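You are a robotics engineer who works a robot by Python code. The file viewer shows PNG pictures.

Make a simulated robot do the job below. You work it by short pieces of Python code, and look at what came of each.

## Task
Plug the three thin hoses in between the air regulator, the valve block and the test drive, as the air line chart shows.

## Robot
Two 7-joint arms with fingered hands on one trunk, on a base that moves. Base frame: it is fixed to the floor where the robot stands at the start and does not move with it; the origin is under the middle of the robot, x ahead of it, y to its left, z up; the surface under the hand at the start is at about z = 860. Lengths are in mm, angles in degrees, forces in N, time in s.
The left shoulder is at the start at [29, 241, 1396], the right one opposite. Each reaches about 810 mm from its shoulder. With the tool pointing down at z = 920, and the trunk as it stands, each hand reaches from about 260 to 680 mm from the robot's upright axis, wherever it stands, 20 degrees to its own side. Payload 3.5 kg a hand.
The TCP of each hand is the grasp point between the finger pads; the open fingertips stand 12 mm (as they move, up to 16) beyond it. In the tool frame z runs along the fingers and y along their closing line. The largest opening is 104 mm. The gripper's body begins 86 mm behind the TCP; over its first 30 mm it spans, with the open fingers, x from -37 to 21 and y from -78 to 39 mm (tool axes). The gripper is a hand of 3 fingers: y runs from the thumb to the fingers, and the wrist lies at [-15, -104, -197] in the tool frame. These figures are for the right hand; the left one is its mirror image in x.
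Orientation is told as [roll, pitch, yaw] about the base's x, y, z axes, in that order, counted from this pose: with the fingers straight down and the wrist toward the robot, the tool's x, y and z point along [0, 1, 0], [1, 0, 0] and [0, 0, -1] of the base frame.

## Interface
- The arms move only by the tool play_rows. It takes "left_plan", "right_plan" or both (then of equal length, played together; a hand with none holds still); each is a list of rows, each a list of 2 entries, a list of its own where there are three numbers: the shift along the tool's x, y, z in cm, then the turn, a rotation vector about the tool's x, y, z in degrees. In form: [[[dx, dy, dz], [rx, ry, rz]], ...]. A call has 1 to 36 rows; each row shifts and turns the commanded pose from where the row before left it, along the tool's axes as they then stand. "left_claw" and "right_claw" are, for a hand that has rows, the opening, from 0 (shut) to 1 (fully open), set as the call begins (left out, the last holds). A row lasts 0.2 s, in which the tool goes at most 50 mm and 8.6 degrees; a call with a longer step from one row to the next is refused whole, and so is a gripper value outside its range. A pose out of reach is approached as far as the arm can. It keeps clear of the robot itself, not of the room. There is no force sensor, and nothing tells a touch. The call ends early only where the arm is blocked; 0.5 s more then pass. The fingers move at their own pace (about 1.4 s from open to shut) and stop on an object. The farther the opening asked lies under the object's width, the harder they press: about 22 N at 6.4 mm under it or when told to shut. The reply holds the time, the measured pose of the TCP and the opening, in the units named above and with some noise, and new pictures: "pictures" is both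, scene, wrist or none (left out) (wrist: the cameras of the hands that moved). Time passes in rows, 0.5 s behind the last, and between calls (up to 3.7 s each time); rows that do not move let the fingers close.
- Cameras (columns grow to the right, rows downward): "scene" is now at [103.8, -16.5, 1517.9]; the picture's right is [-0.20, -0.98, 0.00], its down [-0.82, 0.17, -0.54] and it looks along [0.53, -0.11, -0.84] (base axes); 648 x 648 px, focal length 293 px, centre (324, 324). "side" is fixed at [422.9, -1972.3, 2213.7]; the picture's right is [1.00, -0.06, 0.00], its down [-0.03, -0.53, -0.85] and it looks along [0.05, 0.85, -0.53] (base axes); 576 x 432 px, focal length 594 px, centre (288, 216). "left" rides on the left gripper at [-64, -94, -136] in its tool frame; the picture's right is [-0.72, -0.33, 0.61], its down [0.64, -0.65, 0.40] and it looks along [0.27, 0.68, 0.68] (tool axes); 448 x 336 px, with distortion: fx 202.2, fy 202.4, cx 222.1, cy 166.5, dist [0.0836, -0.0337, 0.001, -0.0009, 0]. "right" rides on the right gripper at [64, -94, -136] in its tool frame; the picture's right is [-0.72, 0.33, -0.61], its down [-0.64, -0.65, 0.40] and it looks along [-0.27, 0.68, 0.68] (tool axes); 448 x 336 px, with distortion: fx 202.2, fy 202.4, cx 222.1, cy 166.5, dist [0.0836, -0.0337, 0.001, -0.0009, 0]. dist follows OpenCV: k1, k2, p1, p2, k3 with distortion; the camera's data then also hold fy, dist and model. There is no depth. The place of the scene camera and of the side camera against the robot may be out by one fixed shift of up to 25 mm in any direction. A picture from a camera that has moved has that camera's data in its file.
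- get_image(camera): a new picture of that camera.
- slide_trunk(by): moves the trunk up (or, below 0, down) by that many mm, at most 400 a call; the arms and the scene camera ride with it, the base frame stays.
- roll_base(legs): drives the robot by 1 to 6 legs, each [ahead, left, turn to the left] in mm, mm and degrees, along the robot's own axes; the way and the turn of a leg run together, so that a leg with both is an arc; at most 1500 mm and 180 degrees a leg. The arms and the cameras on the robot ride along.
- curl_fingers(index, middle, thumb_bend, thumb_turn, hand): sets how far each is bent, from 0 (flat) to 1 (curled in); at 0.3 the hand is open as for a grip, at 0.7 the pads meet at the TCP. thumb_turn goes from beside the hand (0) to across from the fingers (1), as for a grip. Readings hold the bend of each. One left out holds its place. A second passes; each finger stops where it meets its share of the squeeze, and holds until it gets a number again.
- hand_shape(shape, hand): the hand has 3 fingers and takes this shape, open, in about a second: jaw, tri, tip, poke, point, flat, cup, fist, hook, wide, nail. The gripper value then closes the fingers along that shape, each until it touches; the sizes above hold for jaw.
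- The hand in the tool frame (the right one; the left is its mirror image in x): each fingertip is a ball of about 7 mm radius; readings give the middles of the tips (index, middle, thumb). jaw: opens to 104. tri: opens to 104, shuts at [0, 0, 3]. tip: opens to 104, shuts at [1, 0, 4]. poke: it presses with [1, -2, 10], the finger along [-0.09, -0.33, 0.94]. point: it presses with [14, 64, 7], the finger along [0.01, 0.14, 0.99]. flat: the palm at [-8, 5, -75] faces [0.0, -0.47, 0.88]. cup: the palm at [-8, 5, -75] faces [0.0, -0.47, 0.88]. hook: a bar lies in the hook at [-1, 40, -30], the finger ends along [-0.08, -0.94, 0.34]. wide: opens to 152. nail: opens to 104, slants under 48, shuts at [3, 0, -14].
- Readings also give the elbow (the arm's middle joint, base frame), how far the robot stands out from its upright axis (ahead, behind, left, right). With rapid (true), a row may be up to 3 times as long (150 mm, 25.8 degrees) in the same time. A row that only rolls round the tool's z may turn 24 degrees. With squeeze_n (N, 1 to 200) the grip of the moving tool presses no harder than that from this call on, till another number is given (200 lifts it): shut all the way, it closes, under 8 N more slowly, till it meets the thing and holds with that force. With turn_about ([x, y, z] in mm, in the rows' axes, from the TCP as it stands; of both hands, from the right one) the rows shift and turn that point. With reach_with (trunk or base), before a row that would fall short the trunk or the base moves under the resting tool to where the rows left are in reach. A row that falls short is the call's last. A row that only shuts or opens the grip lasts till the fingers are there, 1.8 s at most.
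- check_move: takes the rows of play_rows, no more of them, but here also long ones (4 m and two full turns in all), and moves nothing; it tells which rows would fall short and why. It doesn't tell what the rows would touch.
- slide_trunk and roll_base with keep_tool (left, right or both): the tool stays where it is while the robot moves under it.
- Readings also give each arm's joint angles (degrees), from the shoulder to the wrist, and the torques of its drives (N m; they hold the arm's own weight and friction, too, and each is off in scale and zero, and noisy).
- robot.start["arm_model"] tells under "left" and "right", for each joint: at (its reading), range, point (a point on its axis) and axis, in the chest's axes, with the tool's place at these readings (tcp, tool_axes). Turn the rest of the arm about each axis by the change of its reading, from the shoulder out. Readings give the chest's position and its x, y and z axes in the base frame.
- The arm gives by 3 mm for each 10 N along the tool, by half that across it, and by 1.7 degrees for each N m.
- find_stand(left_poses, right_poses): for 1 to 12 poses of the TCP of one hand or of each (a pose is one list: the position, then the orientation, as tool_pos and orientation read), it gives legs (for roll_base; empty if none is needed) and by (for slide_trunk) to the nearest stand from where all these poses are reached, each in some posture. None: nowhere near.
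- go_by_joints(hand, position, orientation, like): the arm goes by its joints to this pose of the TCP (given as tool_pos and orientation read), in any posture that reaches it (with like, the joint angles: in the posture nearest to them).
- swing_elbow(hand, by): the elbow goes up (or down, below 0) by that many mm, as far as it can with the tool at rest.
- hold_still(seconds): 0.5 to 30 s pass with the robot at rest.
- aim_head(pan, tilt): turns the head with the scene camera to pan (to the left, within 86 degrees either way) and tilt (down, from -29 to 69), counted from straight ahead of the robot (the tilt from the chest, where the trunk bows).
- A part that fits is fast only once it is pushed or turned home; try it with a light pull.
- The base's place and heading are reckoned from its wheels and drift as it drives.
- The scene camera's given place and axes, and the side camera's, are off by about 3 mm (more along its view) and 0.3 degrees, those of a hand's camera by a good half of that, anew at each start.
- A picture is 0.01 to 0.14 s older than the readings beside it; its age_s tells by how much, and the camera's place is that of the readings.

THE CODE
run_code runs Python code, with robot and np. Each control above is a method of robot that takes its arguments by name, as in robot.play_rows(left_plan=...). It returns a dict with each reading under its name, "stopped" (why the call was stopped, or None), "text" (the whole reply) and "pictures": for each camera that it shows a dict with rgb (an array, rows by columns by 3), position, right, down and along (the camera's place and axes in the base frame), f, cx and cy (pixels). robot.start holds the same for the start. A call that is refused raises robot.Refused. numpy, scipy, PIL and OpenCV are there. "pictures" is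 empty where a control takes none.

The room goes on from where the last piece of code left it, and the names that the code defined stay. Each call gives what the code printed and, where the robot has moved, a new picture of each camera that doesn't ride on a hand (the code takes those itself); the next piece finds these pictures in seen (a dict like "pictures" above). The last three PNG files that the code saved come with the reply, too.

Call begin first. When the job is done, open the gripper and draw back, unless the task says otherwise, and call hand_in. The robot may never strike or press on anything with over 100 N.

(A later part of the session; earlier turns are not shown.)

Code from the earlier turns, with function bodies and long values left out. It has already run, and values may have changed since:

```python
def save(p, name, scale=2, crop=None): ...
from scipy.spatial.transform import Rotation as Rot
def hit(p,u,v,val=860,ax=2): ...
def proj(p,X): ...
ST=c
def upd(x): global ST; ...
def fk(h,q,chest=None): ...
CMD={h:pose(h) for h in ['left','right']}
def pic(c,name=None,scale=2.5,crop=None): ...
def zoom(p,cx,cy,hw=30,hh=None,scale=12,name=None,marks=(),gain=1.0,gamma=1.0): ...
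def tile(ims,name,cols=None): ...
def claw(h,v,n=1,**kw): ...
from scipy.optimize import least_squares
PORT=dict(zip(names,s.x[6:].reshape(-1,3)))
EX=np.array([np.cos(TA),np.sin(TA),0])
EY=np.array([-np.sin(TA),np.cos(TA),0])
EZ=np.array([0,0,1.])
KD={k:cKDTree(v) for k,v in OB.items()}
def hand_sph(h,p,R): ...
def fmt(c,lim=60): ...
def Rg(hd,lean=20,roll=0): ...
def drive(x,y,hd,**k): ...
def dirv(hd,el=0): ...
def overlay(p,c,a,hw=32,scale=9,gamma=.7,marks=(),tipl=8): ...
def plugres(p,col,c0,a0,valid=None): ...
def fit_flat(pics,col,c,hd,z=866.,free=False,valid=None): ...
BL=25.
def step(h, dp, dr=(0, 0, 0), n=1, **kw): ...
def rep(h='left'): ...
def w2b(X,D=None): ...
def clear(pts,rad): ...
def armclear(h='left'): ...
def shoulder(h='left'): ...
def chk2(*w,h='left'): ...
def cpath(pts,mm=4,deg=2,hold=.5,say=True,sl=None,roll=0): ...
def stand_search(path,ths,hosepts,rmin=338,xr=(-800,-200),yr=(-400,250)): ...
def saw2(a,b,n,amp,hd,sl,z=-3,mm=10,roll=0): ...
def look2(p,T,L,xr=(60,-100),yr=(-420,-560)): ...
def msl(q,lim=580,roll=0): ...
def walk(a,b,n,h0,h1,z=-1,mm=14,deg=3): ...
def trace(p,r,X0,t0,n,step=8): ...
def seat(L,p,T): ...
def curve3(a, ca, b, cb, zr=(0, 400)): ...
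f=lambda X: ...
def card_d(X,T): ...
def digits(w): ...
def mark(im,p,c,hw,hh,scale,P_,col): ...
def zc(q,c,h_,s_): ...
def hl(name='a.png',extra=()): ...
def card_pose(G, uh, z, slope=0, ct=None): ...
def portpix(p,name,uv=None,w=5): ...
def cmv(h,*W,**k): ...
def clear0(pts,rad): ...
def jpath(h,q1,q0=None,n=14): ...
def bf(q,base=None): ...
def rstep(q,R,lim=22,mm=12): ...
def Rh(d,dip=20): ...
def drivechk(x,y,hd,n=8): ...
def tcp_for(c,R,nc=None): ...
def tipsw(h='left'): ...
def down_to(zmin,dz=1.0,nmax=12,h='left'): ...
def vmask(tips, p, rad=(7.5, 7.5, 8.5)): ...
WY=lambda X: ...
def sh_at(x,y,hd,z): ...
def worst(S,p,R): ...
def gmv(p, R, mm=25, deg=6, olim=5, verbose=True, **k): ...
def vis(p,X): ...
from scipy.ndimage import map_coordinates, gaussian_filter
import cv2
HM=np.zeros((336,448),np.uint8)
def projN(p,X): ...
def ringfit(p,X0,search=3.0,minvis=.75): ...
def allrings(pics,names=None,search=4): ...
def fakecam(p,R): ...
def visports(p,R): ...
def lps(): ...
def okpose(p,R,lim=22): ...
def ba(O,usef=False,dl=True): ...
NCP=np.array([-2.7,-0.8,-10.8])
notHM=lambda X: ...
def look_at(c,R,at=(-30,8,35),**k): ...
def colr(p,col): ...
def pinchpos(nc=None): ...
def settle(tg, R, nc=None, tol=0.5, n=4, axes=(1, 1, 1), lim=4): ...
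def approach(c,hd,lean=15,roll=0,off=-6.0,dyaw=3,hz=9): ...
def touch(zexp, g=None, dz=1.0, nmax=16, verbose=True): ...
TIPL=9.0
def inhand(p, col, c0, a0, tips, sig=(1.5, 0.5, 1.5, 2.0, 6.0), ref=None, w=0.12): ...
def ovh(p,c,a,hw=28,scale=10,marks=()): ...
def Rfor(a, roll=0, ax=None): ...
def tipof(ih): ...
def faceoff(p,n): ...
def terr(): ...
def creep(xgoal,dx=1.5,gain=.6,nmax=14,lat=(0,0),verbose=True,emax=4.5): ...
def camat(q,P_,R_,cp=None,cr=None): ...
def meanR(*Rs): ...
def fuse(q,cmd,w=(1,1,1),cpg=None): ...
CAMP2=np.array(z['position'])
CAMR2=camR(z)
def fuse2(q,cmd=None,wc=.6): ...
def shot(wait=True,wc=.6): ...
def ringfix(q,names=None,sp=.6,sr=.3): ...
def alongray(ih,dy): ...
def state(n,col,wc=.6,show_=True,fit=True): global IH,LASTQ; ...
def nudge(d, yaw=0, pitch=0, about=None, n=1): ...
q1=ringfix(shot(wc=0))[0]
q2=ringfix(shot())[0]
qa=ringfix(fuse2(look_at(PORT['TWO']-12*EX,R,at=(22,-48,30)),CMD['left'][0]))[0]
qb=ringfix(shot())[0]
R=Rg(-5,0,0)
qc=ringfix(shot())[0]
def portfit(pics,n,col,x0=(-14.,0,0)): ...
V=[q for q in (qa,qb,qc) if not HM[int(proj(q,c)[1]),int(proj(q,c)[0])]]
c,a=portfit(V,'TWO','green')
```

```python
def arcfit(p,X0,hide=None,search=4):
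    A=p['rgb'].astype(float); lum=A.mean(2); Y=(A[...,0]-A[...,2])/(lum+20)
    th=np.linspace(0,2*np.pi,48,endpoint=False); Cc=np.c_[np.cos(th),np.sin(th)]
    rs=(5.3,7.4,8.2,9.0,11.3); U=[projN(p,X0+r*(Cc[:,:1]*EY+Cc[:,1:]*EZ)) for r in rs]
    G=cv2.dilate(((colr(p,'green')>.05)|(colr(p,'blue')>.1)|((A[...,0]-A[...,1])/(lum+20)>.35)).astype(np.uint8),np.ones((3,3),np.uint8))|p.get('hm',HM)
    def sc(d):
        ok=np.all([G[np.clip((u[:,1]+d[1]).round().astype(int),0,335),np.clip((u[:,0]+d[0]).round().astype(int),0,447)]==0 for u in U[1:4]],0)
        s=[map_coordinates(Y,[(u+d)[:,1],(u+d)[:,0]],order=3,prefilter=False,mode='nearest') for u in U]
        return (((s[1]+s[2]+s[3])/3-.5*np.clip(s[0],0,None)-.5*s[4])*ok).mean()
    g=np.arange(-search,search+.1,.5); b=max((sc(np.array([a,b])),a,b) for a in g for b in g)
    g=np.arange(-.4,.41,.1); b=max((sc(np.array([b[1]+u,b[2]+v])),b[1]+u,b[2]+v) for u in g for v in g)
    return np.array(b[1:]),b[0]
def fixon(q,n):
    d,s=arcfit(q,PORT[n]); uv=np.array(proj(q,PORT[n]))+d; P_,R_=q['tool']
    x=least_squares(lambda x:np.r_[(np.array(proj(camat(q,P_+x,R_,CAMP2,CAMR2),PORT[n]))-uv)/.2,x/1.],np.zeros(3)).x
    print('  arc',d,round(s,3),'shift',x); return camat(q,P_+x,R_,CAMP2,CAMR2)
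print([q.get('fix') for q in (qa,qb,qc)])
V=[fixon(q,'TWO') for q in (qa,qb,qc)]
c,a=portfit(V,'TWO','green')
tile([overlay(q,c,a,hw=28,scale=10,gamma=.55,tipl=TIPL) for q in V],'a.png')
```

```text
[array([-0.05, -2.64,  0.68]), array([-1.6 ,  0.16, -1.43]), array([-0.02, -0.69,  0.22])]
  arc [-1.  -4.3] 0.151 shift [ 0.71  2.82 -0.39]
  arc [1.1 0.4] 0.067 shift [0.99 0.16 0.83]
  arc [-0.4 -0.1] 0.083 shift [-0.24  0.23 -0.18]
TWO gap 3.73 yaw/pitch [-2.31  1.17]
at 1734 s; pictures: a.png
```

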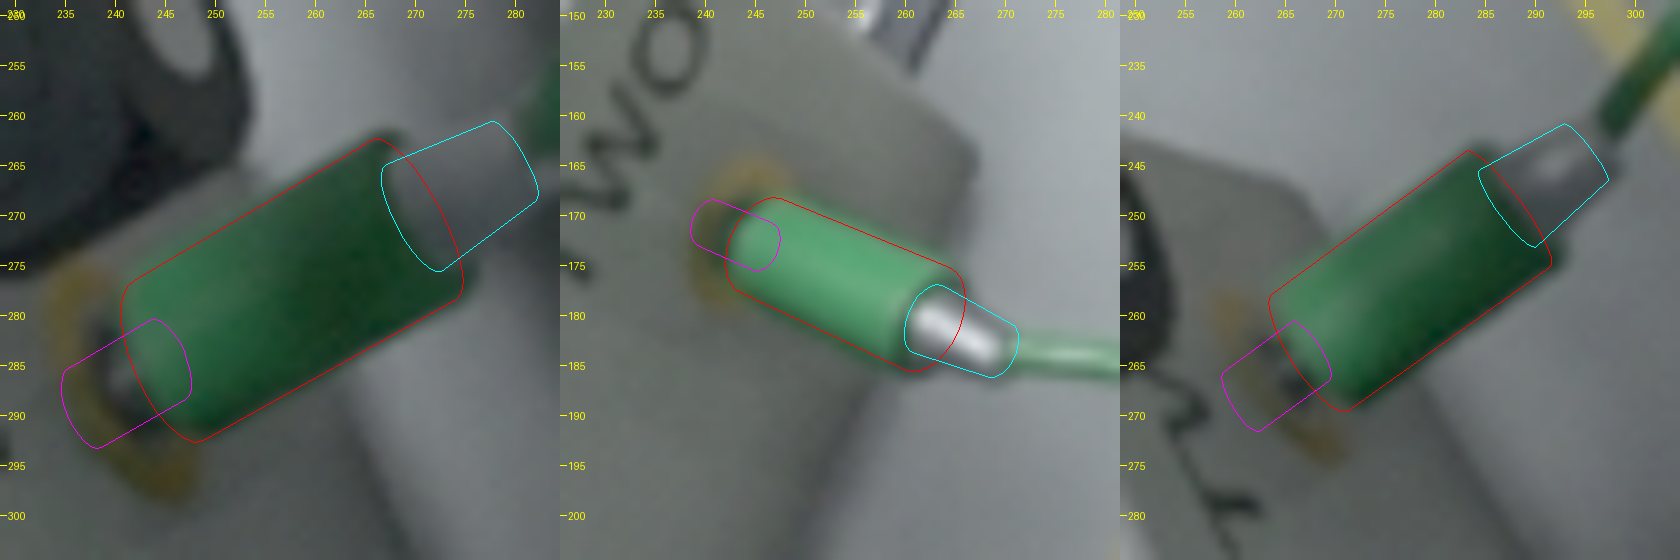

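```python
R=Rg(0,22,0); gmv(tcp_for([520,291,965],R),R)
upd(robot.hand_shape(shape='tip',hand='left'))
for v in (0.1,0.25,0.09,0.3,0.11,0.26):
    claw('left',v,squeeze_n=20); print(v,ST['left_gripper_width'],ST['left_fingertips'])
```

```text
at [526.7, 291.1, 951.2] [22.2, 0.1, -90.2] q [-2.2, 37.6, 19.4, 98.1, 68.9, -73.9, -81.8] elb [195.1, 457.9, 1099.5] arm {} hand path {} t 1735.6
0.1 10.7 [[-0.9, 8.7, 2.4], [8.5, -3.6, -46.7], [0.0, -12.9, 2.0]]
0.25 25.8 [[0.0, 19.3, 4.3], [8.5, -3.6, -46.7], [-0.6, -21.0, 3.5]]
0.09 9.1 [[-1.9, 8.2, 3.2], [8.5, -3.6, -46.7], [-0.3, -10.1, 2.1]]
0.3 30.2 [[0.4, 22.4, 3.4], [8.5, -3.6, -46.7], [-0.3, -24.5, 2.5]]
0.11 11.3 [[-2.0, 3.1, 1.6], [9.3, -4.6, -50.2], [-0.9, -7.9, 1.3]]
0.26 23.8 [[0.1, 19.8, 3.3], [8.7, -3.0, -47.0], [0.6, -21.7, 2.4]]
at 1744 s; pictures: scene, side
```

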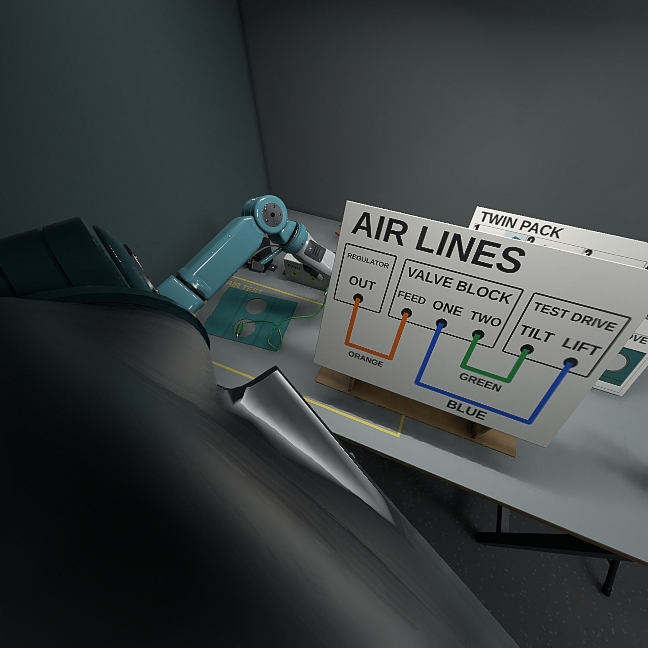

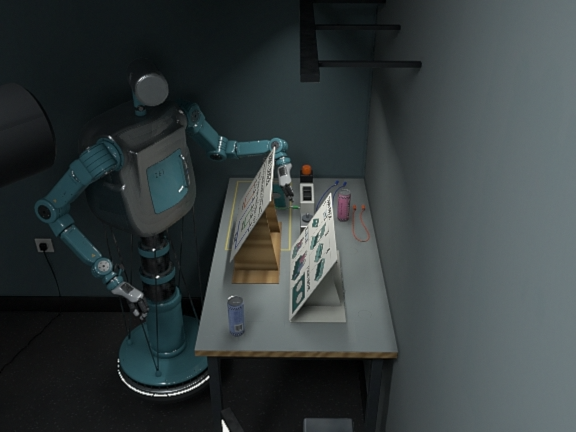

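```python
TCP_=np.array([-0.6,-1.2,1.5])
HMT=HM.copy(); cv2.fillPoly(HMT,[np.array([[200,148],[236,168],[246,185],[240,200],[262,215],[268,245],[256,262]],np.int32)],1)
def regrip(n,gap,lean=22,roll=0,back=4.5):
    R=Rg(np.degrees(np.arctan2(EX[1],EX[0])),lean,roll); g=PORT[n]-(gap+BL/2+back)*EX
    gmv(tcp_for(g+[0,0,40],R,TCP_),R,verbose=False)
    gmv(tcp_for(g,R,TCP_),R,mm=8,verbose=False,olim=-5)
    return g,R
g,R=regrip('TWO',3.7)
q=ringfix(shot(),['ONE'])[0]; P_,R_=q['tool']; print('pinch err',P_+R_@TCP_-g,q.get('fix')); rep()
overlay(q,c,a,hw=40,scale=10,gamma=.55,tipl=TIPL,marks=[proj(q,P_+R_@np.array(t)) for t in ST['left_fingertips']]).save('a.png')
```

```text
pinch err [-0.3  -0.09  1.35] [ 0.27 -0.42  0.5 ]
  p [541.5, 290.7, 902.4] cmd-p [ 0.26 -0.65 -0.78] o [22.1, 0.1, -90.2] tq [5.28, 8.56, 3.0, 4.59, 0.6, 0.33, 0.01] tips [0.1, 19.8, 3.3] [0.6, -21.7, 2.4] w 23.8
at 1747 s; pictures: scene, side, a.png
```

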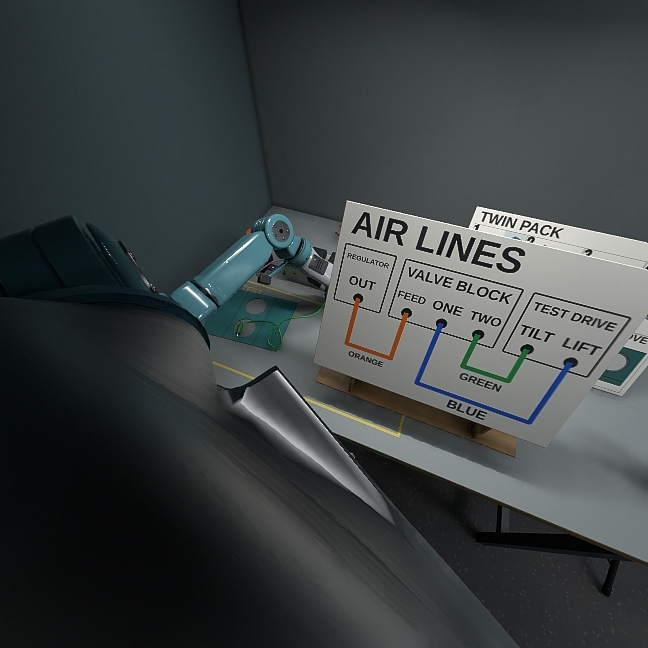

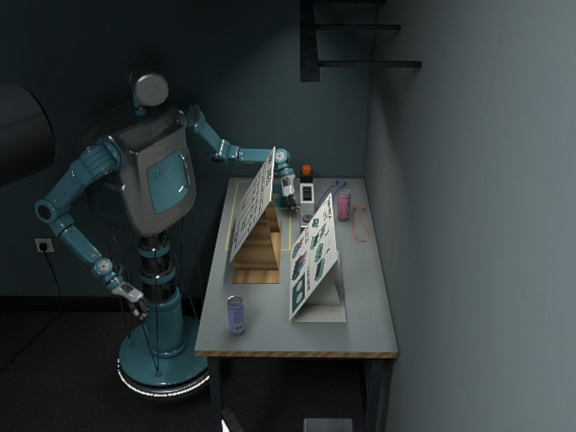

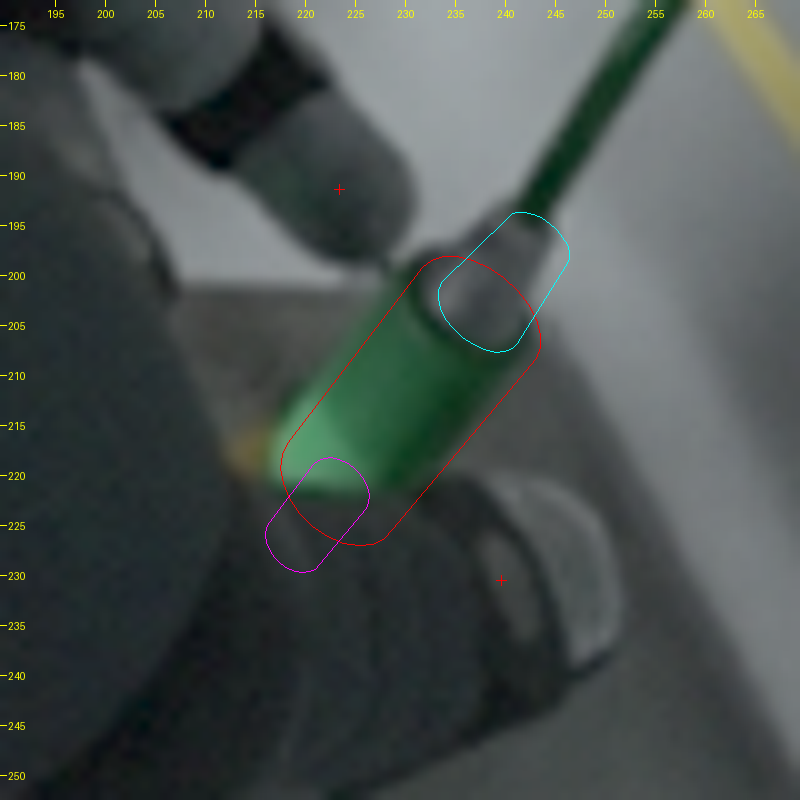

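```python
def wristF(t0,pt=None):
    # axial force from the change of the three wrist torques
    q=np.array(ST['left_joint angles']); t,R,P,A=fk('left',q); pt=t if pt is None else pt
    L=np.array([np.cross(A[i],pt-P[i])@EX/1000 for i in (4,5,6)]); d=np.array(ST['left_joint torques'])[4:]-t0[4:]
    return float(L@d/(L@L))
def axial(names,ref=None):
    q,k=ringfix(shot(wc=0),names); P_,R_=q['tool']; return P_+R_@TCP_,q,k
t0=np.array(ST['left_joint torques'])
claw('left',0.0,squeeze_n=20); p0,q,k=axial(['ONE']); rep(); ims=[zoom(q,230,210,24,scale=7,gamma=.5)]
for i in range(7):
    step('left',1.5*EX); p1,q,k=axial(['ONE']); F=wristF(t0)
    print(i,'adv',p1-p0,'F',round(F,1),'w',ST['left_gripper_width'],ST['left_joint torques'],ST['left_fingertips'][0],ST['left_fingertips'][2]); ims.append(zoom(q,230,210,24,scale=7,gamma=.5))
    if F>18: break
tile(ims,'a.png',4)
```

```text
p [541.4, 291.0, 902.4] cmd-p [ 0.36 -0.95 -0.78] o [22.1, 0.1, -90.2] tq [6.34, 8.67, 3.46, 5.23, 0.75, 0.55, -0.02] tips [-1.3, 8.1, 3.7] [0.7, -12.0, 3.4] w 3.9
0 adv [ 0.33 -0.32 -0.28] F 3.2 w 3.9 [6.84, 8.52, 3.65, 5.36, 0.65, 1.05, -0.09] [-1.3, 8.1, 3.7] [0.7, -12.0, 3.4]
1 adv [ 1.2  -0.73 -0.65] F 5.2 w 4.2 [7.6, 9.16, 4.15, 5.35, 0.5, 1.45, -0.16] [-1.3, 8.1, 3.7] [-0.9, -12.3, 3.0]
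2 adv [ 1.54 -0.79  0.24] F 8.9 w 4.2 [8.93, 10.37, 5.26, 5.56, 0.24, 2.21, -0.3] [-1.3, 8.1, 3.7] [-0.9, -12.3, 3.0]
3 adv [ 2.45 -1.   -0.56] F 9.5 w 4.2 [9.17, 10.27, 5.42, 5.5, 0.13, 2.33, -0.31] [-1.3, 8.1, 3.7] [-0.9, -12.3, 3.0]
4 adv [ 3.89 -0.88 -0.73] F 11.5 w 4.4 [9.71, 11.0, 5.97, 5.62, 0.02, 2.74, -0.39] [-2.2, 7.3, 4.3] [-2.5, -11.8, 3.4]
5 adv [ 4.27 -1.19 -0.86] F 12.5 w 4.4 [10.4, 10.66, 6.04, 5.87, 0.12, 2.97, -0.43] [-2.2, 7.3, 4.3] [-2.5, -11.8, 3.4]
6 adv [ 4.76 -1.21 -1.06] F 13.6 w 4.4 [10.83, 11.23, 6.35, 6.07, 0.02, 3.21, -0.46] [-2.2, 7.3, 4.3] [-2.5, -11.8, 3.4]
at 1756 s; pictures: scene, side, a.png
```

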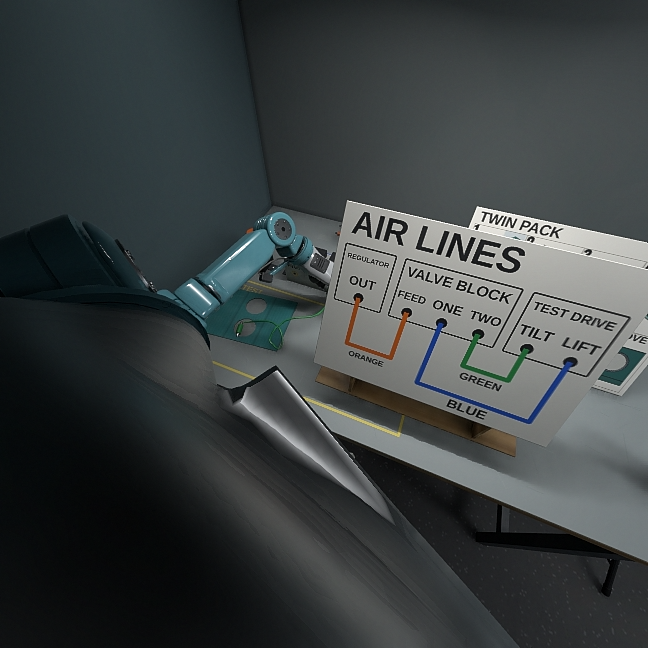

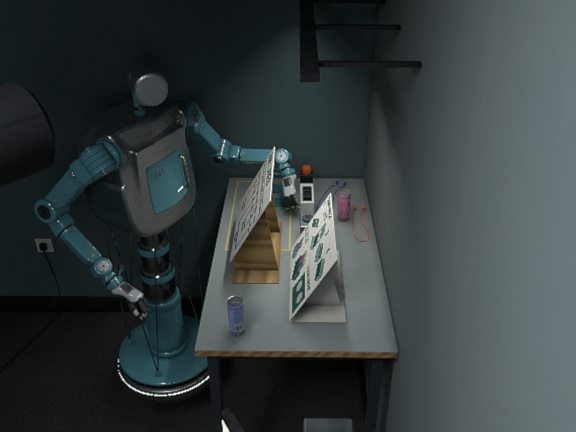

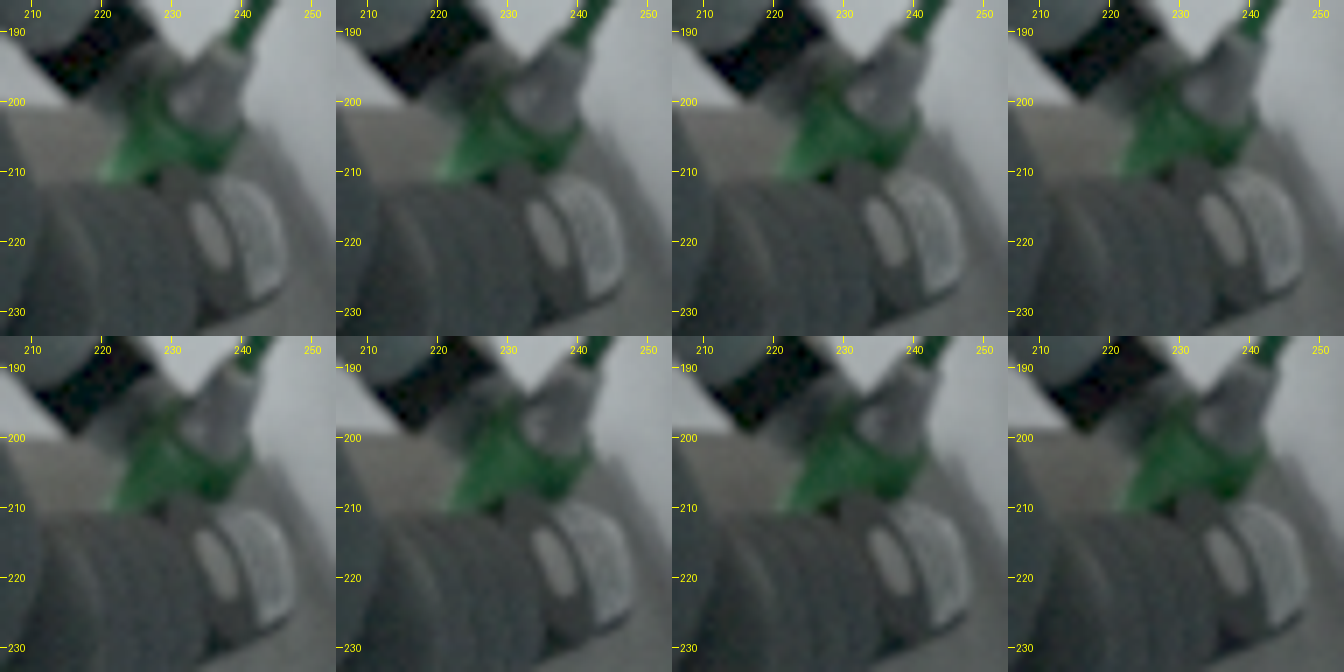

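```python
ims=[]
for i in range(5):
    step('left',1.5*EX+[0,0.2,0.2]); p1,q,k=axial(['ONE']); F=wristF(t0)
    print(i,'adv',p1-p0,'F',round(F,1),'w',ST['left_gripper_width'],ST['left_joint torques'],ST['left_fingertips'][0],ST['left_fingertips'][2]); ims.append(zoom(q,230,210,24,scale=7,gamma=.5))
    if F>20: break
step('left',-0.55*F*EX,n=2); p1,q,k=axial(['ONE']); F=wristF(t0); print('eased',p1-p0,F); ims.append(zoom(q,230,210,24,scale=7,gamma=.5))
claw('left',0.26); p1,q,k=axial(['ONE']); print('open',p1-p0); ims.append(zoom(q,230,210,24,scale=7,gamma=.5))
tile(ims,'a.png',4)
```

```text
0 adv [ 6.19 -1.   -0.39] F 14.2 w 4.4 [11.5, 11.59, 6.85, 6.32, 0.06, 3.35, -0.47] [-2.2, 7.3, 4.3] [-2.5, -11.8, 3.4]
1 adv [ 8.54 -0.87 -1.29] F 13.4 w 4.4 [11.08, 11.34, 6.45, 6.29, 0.12, 3.19, -0.44] [-2.2, 7.3, 4.3] [-2.5, -11.8, 3.4]
2 adv [ 8.77 -0.94 -1.33] F 15.0 w 4.4 [11.88, 11.7, 6.76, 6.66, 0.16, 3.54, -0.51] [-2.2, 7.3, 4.3] [-2.5, -11.8, 3.4]
3 adv [10.27 -1.46 -2.96] F 17.7 w 4.4 [12.79, 12.13, 7.45, 6.51, -0.12, 4.08, -0.59] [-0.8, 7.8, 3.7] [-2.5, -11.8, 3.4]
4 adv [ 9.7  -1.08 -1.8 ] F 19.1 w 4.3 [13.5, 13.46, 8.22, 6.68, -0.24, 4.36, -0.61] [-1.4, 7.2, 4.0] [-3.6, -12.4, 3.0]
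eased [ 7.02 -0.62 -0.82] 3.540052908528556
open [ 8.98 -0.05  0.62]
at 1765 s; pictures: scene, side, a.png
```

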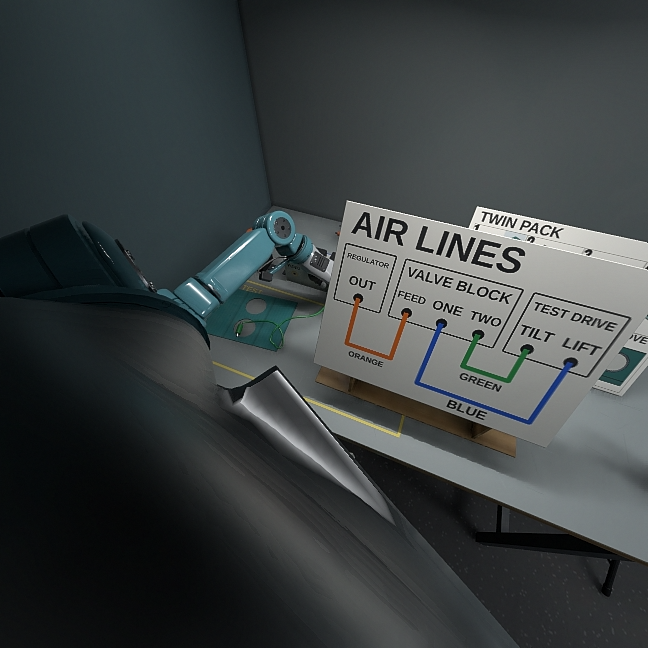

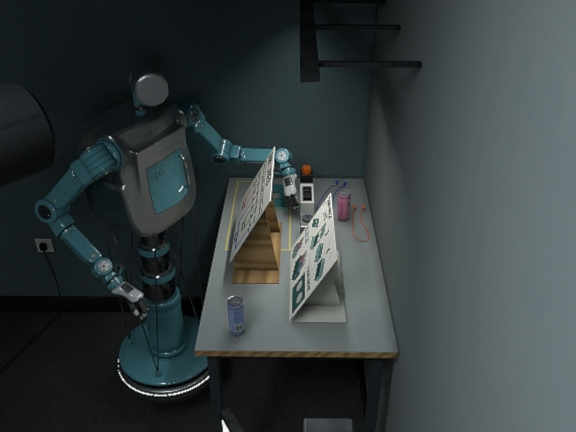

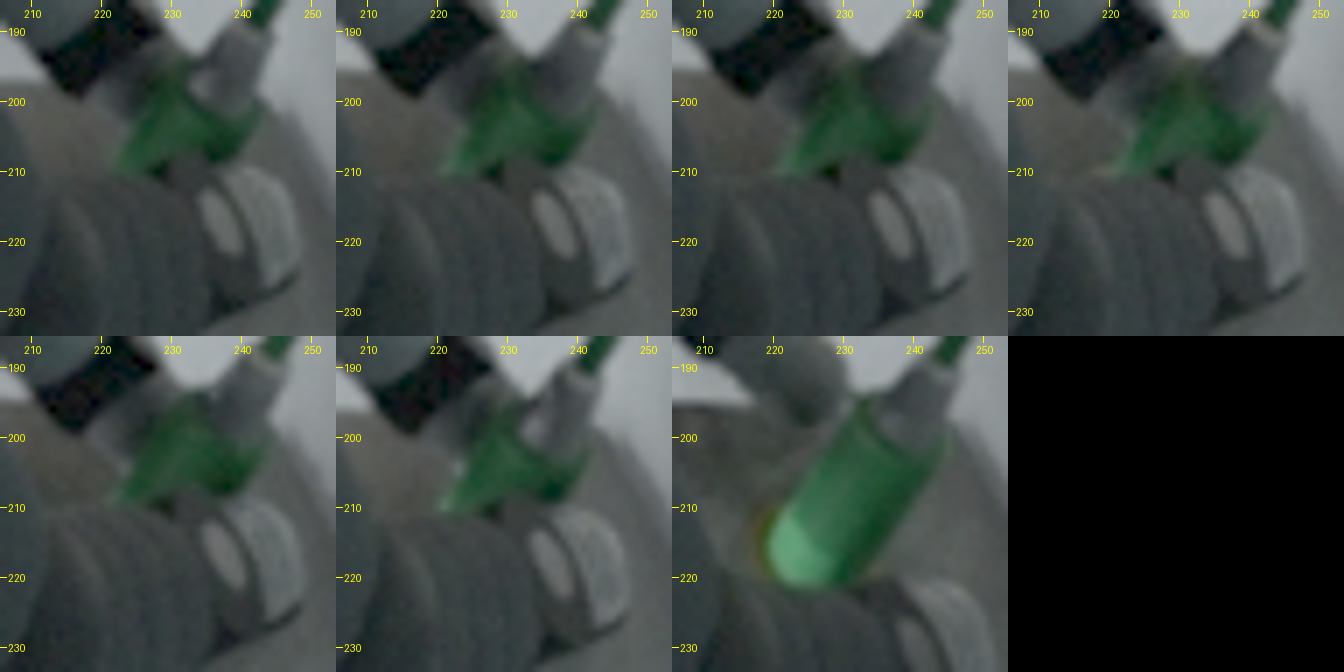

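```python
step('left',[-8,0,38],n=4)
def viewport(n,col,offs=((-22-12,-48,30),),roll=0):
    V=[]
    for o in offs:
        R=Rg(0,0,roll); gmv(PORT[n]+np.array(o,float),R,verbose=False); q=shot(); q['hm']=HMT; q['valid']=lambda X:HMT[X[:,1].astype(int),X[:,0].astype(int)]==0
        V.append(fixon(q,n))
    c,a=portfit(V,n,col)
    tile([overlay(q,c,a,hw=28,scale=9,gamma=.55,tipl=TIPL) for q in V]+[zc(q,c,28,9) for q in V],'a.png',len(V)); return V
V=viewport('TWO','green',((-34,-50,42),(-27,-30,85)))
```

```text
arc [ 1.5 -0.4] 0.024 shift [ 1.1  -0.19  0.65]
  arc [0.2 1.6] 0.015 shift [-0.62 -1.28  0.1 ]
TWO gap -1.74 yaw/pitch [ 2.51 -3.97]
at 1769 s; pictures: scene, side, a.png
```

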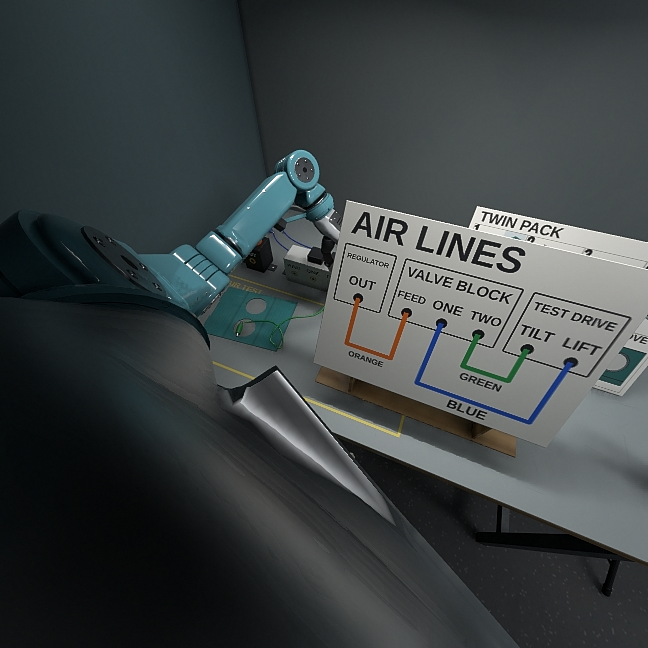

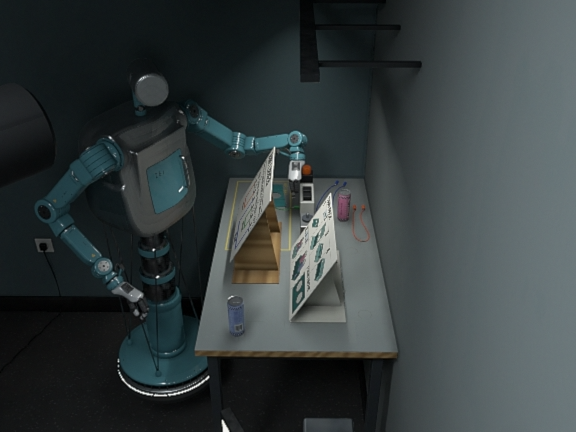

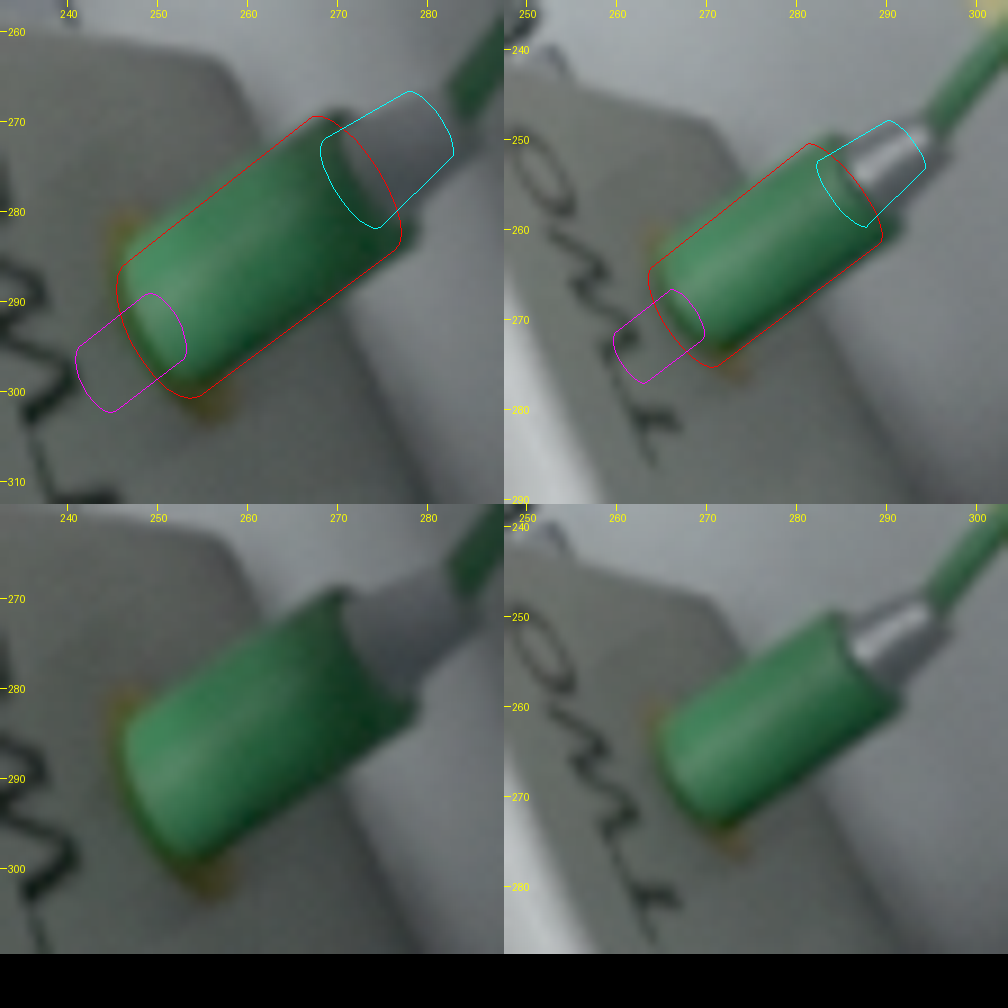

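```python
def pulltest(n,names,lean=22,roll=0,Fmax=3.5):
    g,R=regrip(n,0.,lean,roll,back=5.5); upd(robot.hold_still(seconds=0.5)); t0=np.array(ST['left_joint torques'])
    claw('left',0.0,squeeze_n=10); p0,q,k=axial(names)
    for i in range(4):
        step('left',-1.2*EX); p1,q,k=axial(names); F=wristF(t0); print('  pull',(p1-p0)@EX,'F',round(F,1),ST['left_gripper_width'])
        if F<-Fmax: break
    step('left',1.2*(i+1)*EX); claw('left',0.26); step('left',[-8,0,38],n=4)
gmv(PORT['TWO']+[-30,0,50],Rg(0,22,0),verbose=False)
pulltest('TWO',['ONE'])
V=viewport('TWO','green',((-27,-30,85),))
```

```text
pull -1.168788508292994 F -3.8 9.0
  arc [-0.1  0.9] 0.025 shift [-0.52 -0.64 -0.03]
TWO gap -1.51 yaw/pitch [ 2.94 -7.84]
at 1781 s; pictures: scene, side, a.png
```

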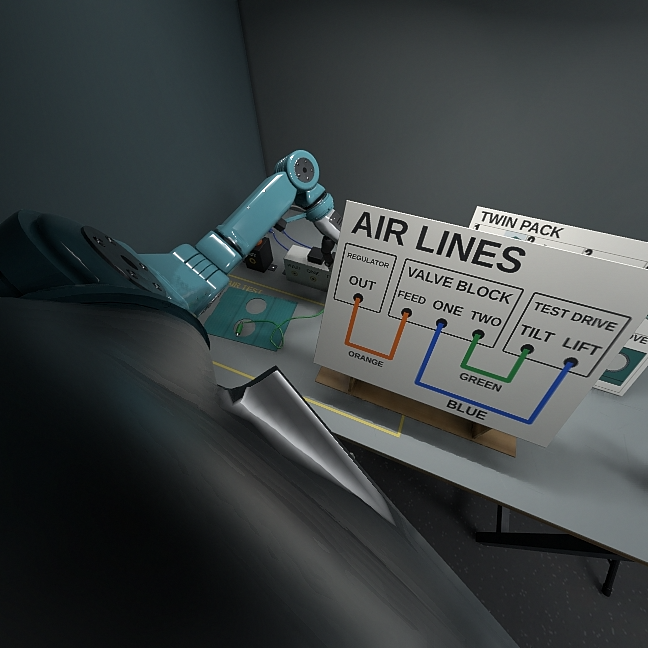

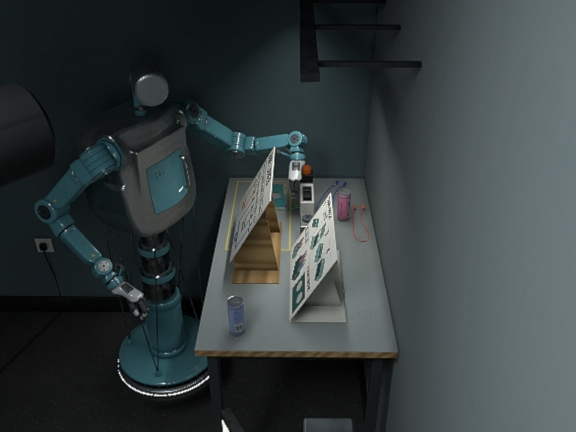

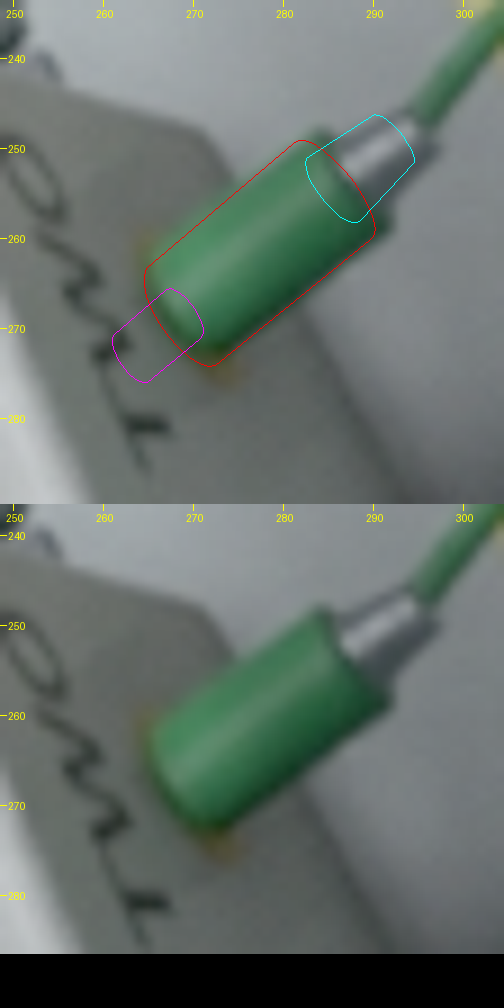

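```python
upd(robot.hand_shape(shape='nail',hand='left')); claw('left',0.22,squeeze_n=5)
print(list(KD), {k:(w2b(t.data).min(0).round(),w2b(t.data).max(0).round()) for k,t in KD.items()})
gmv((530,380,1020),Rg(45,10,0))
R=Rg(85,10,0); p=np.array([680,520,1010.]); print(chk2((p,R)),worst(shoulder(),p,R))
gmv(p,R); qa=shot(); save(qa,'a.png',2.5)
```

```text
['chart', 'sign2', 'drive', 'valve', 'reg', 'pink', 'bluecan', 'lamp'] {'chart': (array([ 306., -192.,  862.]), array([ 478.,  240., 1210.])), 'sign2': (array([ 522., -401.,  862.]), array([ 674.,   31., 1127.])), 'drive': (array([562.,  76., 860.]), array([622., 181., 976.])), 'valve': (array([563., 262., 860.]), array([626., 435., 962.])), 'reg': (array([564., 505., 860.]), array([624., 565., 980.])), 'pink': (array([724., 241., 860.]), array([774., 291., 995.])), 'bluecan': (array([ 325., -474.,  860.]), array([ 379., -420.,  995.])), 'lamp': (array([ 518., -442., 1695.]), array([ 613.,  509., 1730.]))}
at [529.5, 380.8, 1020.5] [9.9, -0.3, -45.0] q [-6.7, 39.7, 35.1, 108.0, 55.4, -80.3, -33.7] elb [185.7, 476.6, 1110.7] arm {} hand path {} t 1787.7
OK (np.float64(62.06002673710336), np.float64(533.995273927228))
at [679.2, 521.5, 1010.4] [9.5, 0.2, -5.1] q [27.5, 48.6, 20.3, 58.2, 32.2, -64.8, -18.7] elb [301.5, 450.1, 1170.1] arm {} hand path {} t 1790.4
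at 1791 s; pictures: scene, side, a.png
```

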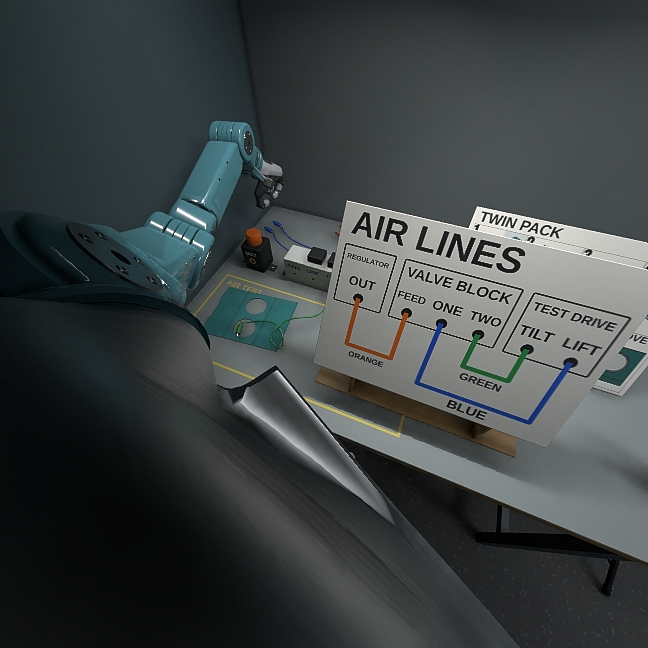

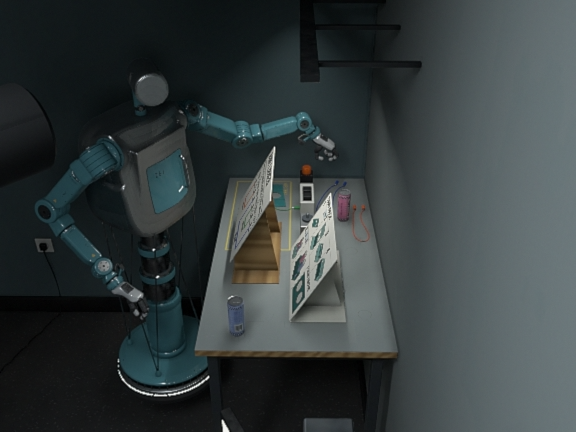

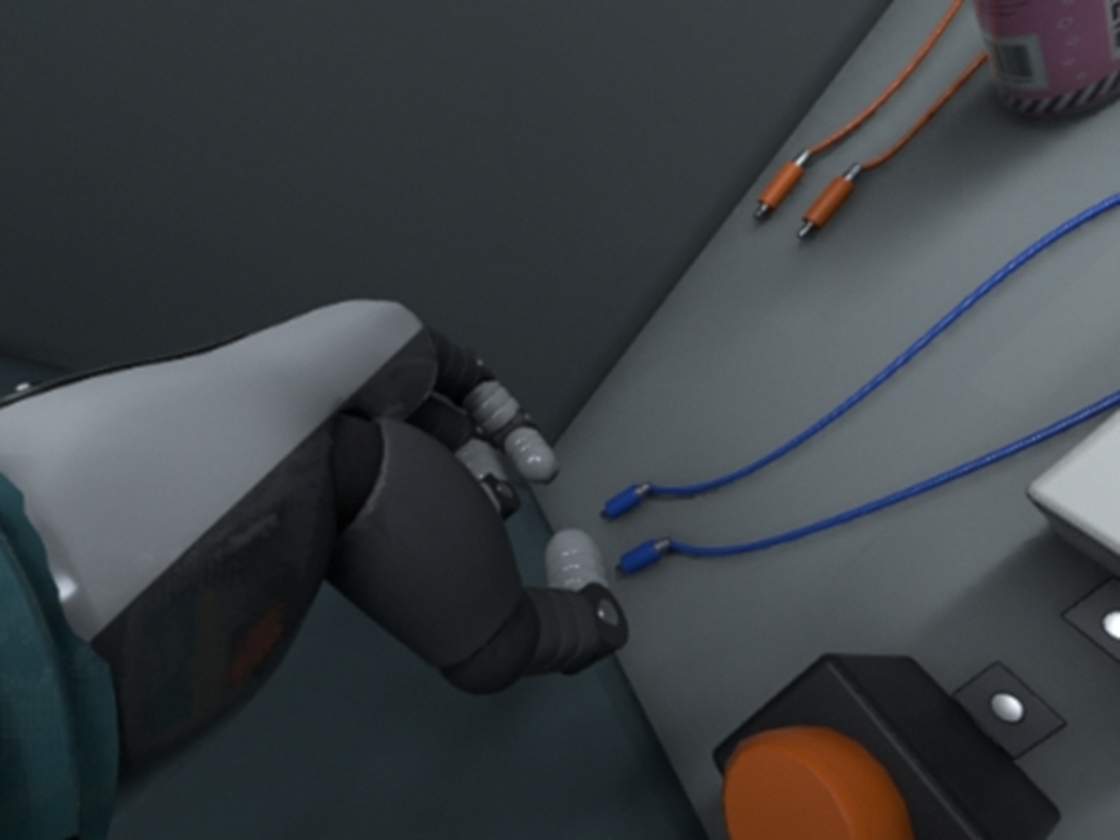

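```python
PL={}
for nm,col,uv,hd in (('b1','blue',(256.5,223),69),('b2','blue',(250,200),69),('o1','orange',(331,81),90),('o2','orange',(312.5,74.5),90)):
    c,h=fit_flat([qa],col,hit(qa,*uv,866),hd,valid=notHM); PL[nm]=(c,h); print(nm,c,h)
tile([overlay(qa,c,dirv(h),hw=22,scale=8) for c,h in PL.values()],'a.png')
print('wall',hit(qa,250,265,860),hit(qa,275,325,860),'corner',hit(qa,218,183,860),'back',hit(qa,300,80,860))
for nm,(c,h) in PL.items():
    out=[]
    for lean in (10,15,20,25):
        for roll in (0,-5,-10):
            R=Rg(h,lean,roll); p=tcp_for(c-6*dirv(h),R,NCP); cl=clear(*hand_sph('left',p,R)); cl.pop('table'); k=min(cl,key=cl.get)
            out.append((lean,roll,k,round(cl[k]),round(worst(shoulder(),p,R)[1])))
    print(nm,out)
```

```text
b1 [737.4  581.82 866.  ] 72.30829779346954
b2 [775.3  570.86 866.  ] 73.05509700860864
o1 [807.01 353.4  866.  ] 90.44475175290833
o2 [846.45 353.88 866.  ] 90.24721984950737
wall [699.67 633.33 860.  ] [625.25 640.25 860.  ] corner [870.26 611.61 860.  ] back [865.95 366.58 860.  ]
b1 [(10, 0, 'reg', -12, 671), (10, -5, 'reg', -1, 678), (10, -10, 'lwall', 7, 686), (15, 0, 'reg', -15, 661), (15, -5, 'reg', -5, 668), (15, -10, 'reg', 5, 676), (20, 0, 'reg', -13, 652), (20, -5, 'reg', -5, 659), (20, -10, 'reg', 4, 667), (25, 0, 'reg', -13, 644), (25, -5, 'reg', -4, 651), (25, -10, 'reg', 4, 659)]
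b2 [(10, 0, 'lwall', 9, 696), (10, -5, 'lwall', 14, 704), (10, -10, 'lwall', 19, 713), (15, 0, 'reg', 21, 686), (15, -5, 'lwall', 29, 694), (15, -10, 'lwall', 34, 703), (20, 0, 'reg', 15, 678), (20, -5, 'reg', 27, 686), (20, -10, 'reg', 38, 695), (25, 0, 'reg', 13, 671), (25, -5, 'reg', 22, 678), (25, -10, 'reg', 33, 687)]
o1 [(10, 0, 'pink', -12, 664), (10, -5, 'pink', -20, 675), (10, -10, 'pink', -19, 688), (15, 0, 'pink', -13, 664), (15, -5, 'pink', -20, 675), (15, -10, 'pink', -13, 688), (20, 0, 'pink', -16, 665), (20, -5, 'pink', -21, 676), (20, -10, 'pink', -16, 689), (25, 0, 'pink', -28, 667), (25, -5, 'pink', -24, 678), (25, -10, 'pink', -20, 690)]
o2 [(10, 0, 'bwall', -27, 699), (10, -5, 'bwall', -29, 711), (10, -10, 'bwall', -31, 725), (15, 0, 'bwall', -27, 700), (15, -5, 'bwall', -29, 711), (15, -10, 'bwall', -31, 725), (20, 0, 'bwall', -27, 701), (20, -5, 'bwall', -29, 712), (20, -10, 'bwall', -31, 725), (25, 0, 'bwall', -27, 703), (25, -5, 'bwall', -29, 714), (25, -10, 'bwall', -31, 726)]
at 1791 s; pictures: a.png
```

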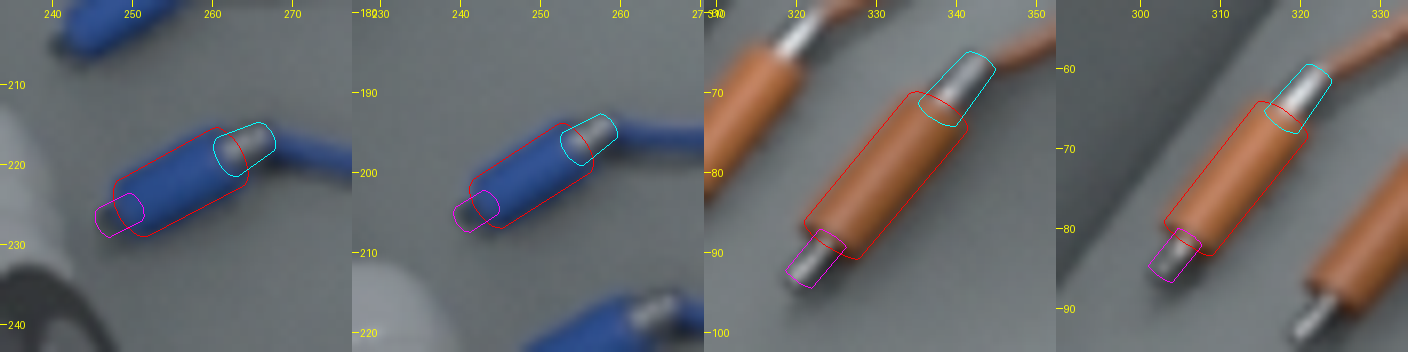

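```python
def gp(nm,hd,lean,roll=0,off=-5):
    c,h=PL[nm]; R=Rg(hd,lean,roll); return tcp_for(c+off*dirv(h),R,NCP),R
for nm,hds in (('b1',(80,90,95,100)),('b2',(73,80,85,90)),('o1',(55,65,70,75,80))):
    for hd in hds:
        print(nm,hd,[(lean,fmt({k:v for k,v in clear(*hand_sph('left',*gp(nm,hd,lean))).items() if k!='table'},30)) for lean in (0,10,15)])
G={'b1':gp('b1',95,12),'b2':gp('b2',78,15),'o1':gp('o1',68,5),'gap':(np.array([520,470,990.]),Rg(60,15)),'lay':(np.array([460,400,860.]),Rg(10,15))}
for st in [(30,200,-35,1333),(30,230,-42,1333),(30,230,-42,1280),(40,200,-42,1280),(45,170,-42,1280),(40,200,-50,1280)]:
    S=sh_at(*st); print(st,S.round(),{k:tuple(int(v) for v in worst(S,*w)) for k,w in G.items()})
```

```text
b1 80 [(0, {'reg': 2, 'lwall': -22}), (10, {'reg': -3, 'lwall': 10}), (15, {'reg': 0, 'lwall': 26})]
b1 90 [(0, {'reg': 11, 'lwall': -5}), (10, {'reg': 16, 'lwall': 28}), (15, {'reg': 16})]
b1 95 [(0, {'reg': 17, 'lwall': 5}), (10, {'reg': 22}), (15, {'reg': 22})]
b1 100 [(0, {'reg': 25, 'lwall': 14}), (10, {'reg': 23}), (15, {'reg': 24})]
b2 73 [(0, {'lwall': -23}), (10, {'reg': 27, 'lwall': 8}), (15, {'reg': 21, 'lwall': 24})]
b2 80 [(0, {'lwall': -11}), (10, {'lwall': 21}), (15, {'reg': 29})]
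b2 85 [(0, {'lwall': -3}), (10, {'lwall': 30}), (15, {})]
b2 90 [(0, {'lwall': 6}), (10, {}), (15, {})]
o1 55 [(0, {'bwall': 16}), (10, {'bwall': 18}), (15, {'pink': 28, 'bwall': 19})]
o1 65 [(0, {'pink': 27, 'bwall': 13}), (10, {'pink': 20, 'bwall': 15}), (15, {'pink': 20, 'bwall': 16})]
o1 70 [(0, {'pink': 19, 'bwall': 12}), (10, {'pink': 13, 'bwall': 14}), (15, {'pink': 14, 'bwall': 15})]
o1 75 [(0, {'pink': 10, 'bwall': 12}), (10, {'pink': 6, 'bwall': 13}), (15, {'pink': 9, 'bwall': 13})]
o1 80 [(0, {'pink': 1, 'bwall': 12}), (10, {'pink': 1, 'bwall': 12}), (15, {'pink': 2, 'bwall': 13})]
(30, 200, -35, 1333) [ 201.  372. 1333.] {'b1': (13, 545), 'b2': (59, 575), 'o1': (999, 582), 'gap': (-97, 283), 'lay': (-78, 367)}
(30, 230, -42, 1333) [ 221.  380. 1333.] {'b1': (-11, 527), 'b2': (19, 556), 'o1': (117, 565), 'gap': (-106, 266), 'lay': (-88, 354)}
(30, 230, -42, 1280) [ 221.  380. 1280.] {'b1': (-34, 501), 'b2': (-11, 531), 'o1': (80, 541), 'gap': (-108, 240), 'lay': (-99, 314)}
(40, 200, -42, 1280) [ 231.  350. 1280.] {'b1': (-14, 504), 'b2': (7, 534), 'o1': (85, 533), 'gap': (-77, 248), 'lay': (-74, 321)}
(45, 170, -42, 1280) [ 236.  320. 1280.] {'b1': (10, 512), 'b2': (33, 542), 'o1': (99, 531), 'gap': (-44, 263), 'lay': (-46, 333)}
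(40, 200, -50, 1280) [ 250.  322. 1280.] {'b1': (0, 501), 'b2': (20, 530), 'o1': (84, 519), 'gap': (-44, 252), 'lay': (-49, 325)}
at 1791 s; pictures: none, as the robot has not moved
```

```python
drive(10,145,-40,keep_tool='left')
print(fmt(armclear(),120),fmt(armclear('right'),150))
sd=pic('side'); save(sd,'a.png',4,(110,90,350,290))
for z in (900,1000,1100,1200): print(z,[proj(sd,[x,200,z]).round() for x in (150,200,250,300)])
```

```text
left [679.1, 519.8, 1009.9] [9.8, -0.3, -4.9] w 22.9 q [-9.7, 39.6, 55.1, 90.8, 32.1, -75.2, -11.0] elb [308.8, 479.2, 1119.7]
right [-53.0, -166.4, 737.6] [0.1, -10.0, -39.9] w 20.8 q [-47.7, 11.0, -0.5, 98.0, -63.9, -1.7, 74.5] elb [-311.6, 26.3, 1123.5]
 base [11.9, 142.7, -40.2] chest [25.6, 131.1, 1336.1] [0.7624, -0.6453, -0.0475] out [323.0, 244.0, 757.0, 351.0] t 1793.4
{'lwall': 87} {}
900 [array([195., 210.]), array([207., 210.]), array([219., 209.]), array([231., 209.])]
1000 [array([193., 189.]), array([205., 189.]), array([217., 189.]), array([229., 188.])]
1100 [array([191., 168.]), array([204., 168.]), array([216., 167.]), array([228., 167.])]
1200 [array([189., 146.]), array([202., 145.]), array([214., 145.]), array([227., 145.])]
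at 1793 s; pictures: scene, side, a.png
```

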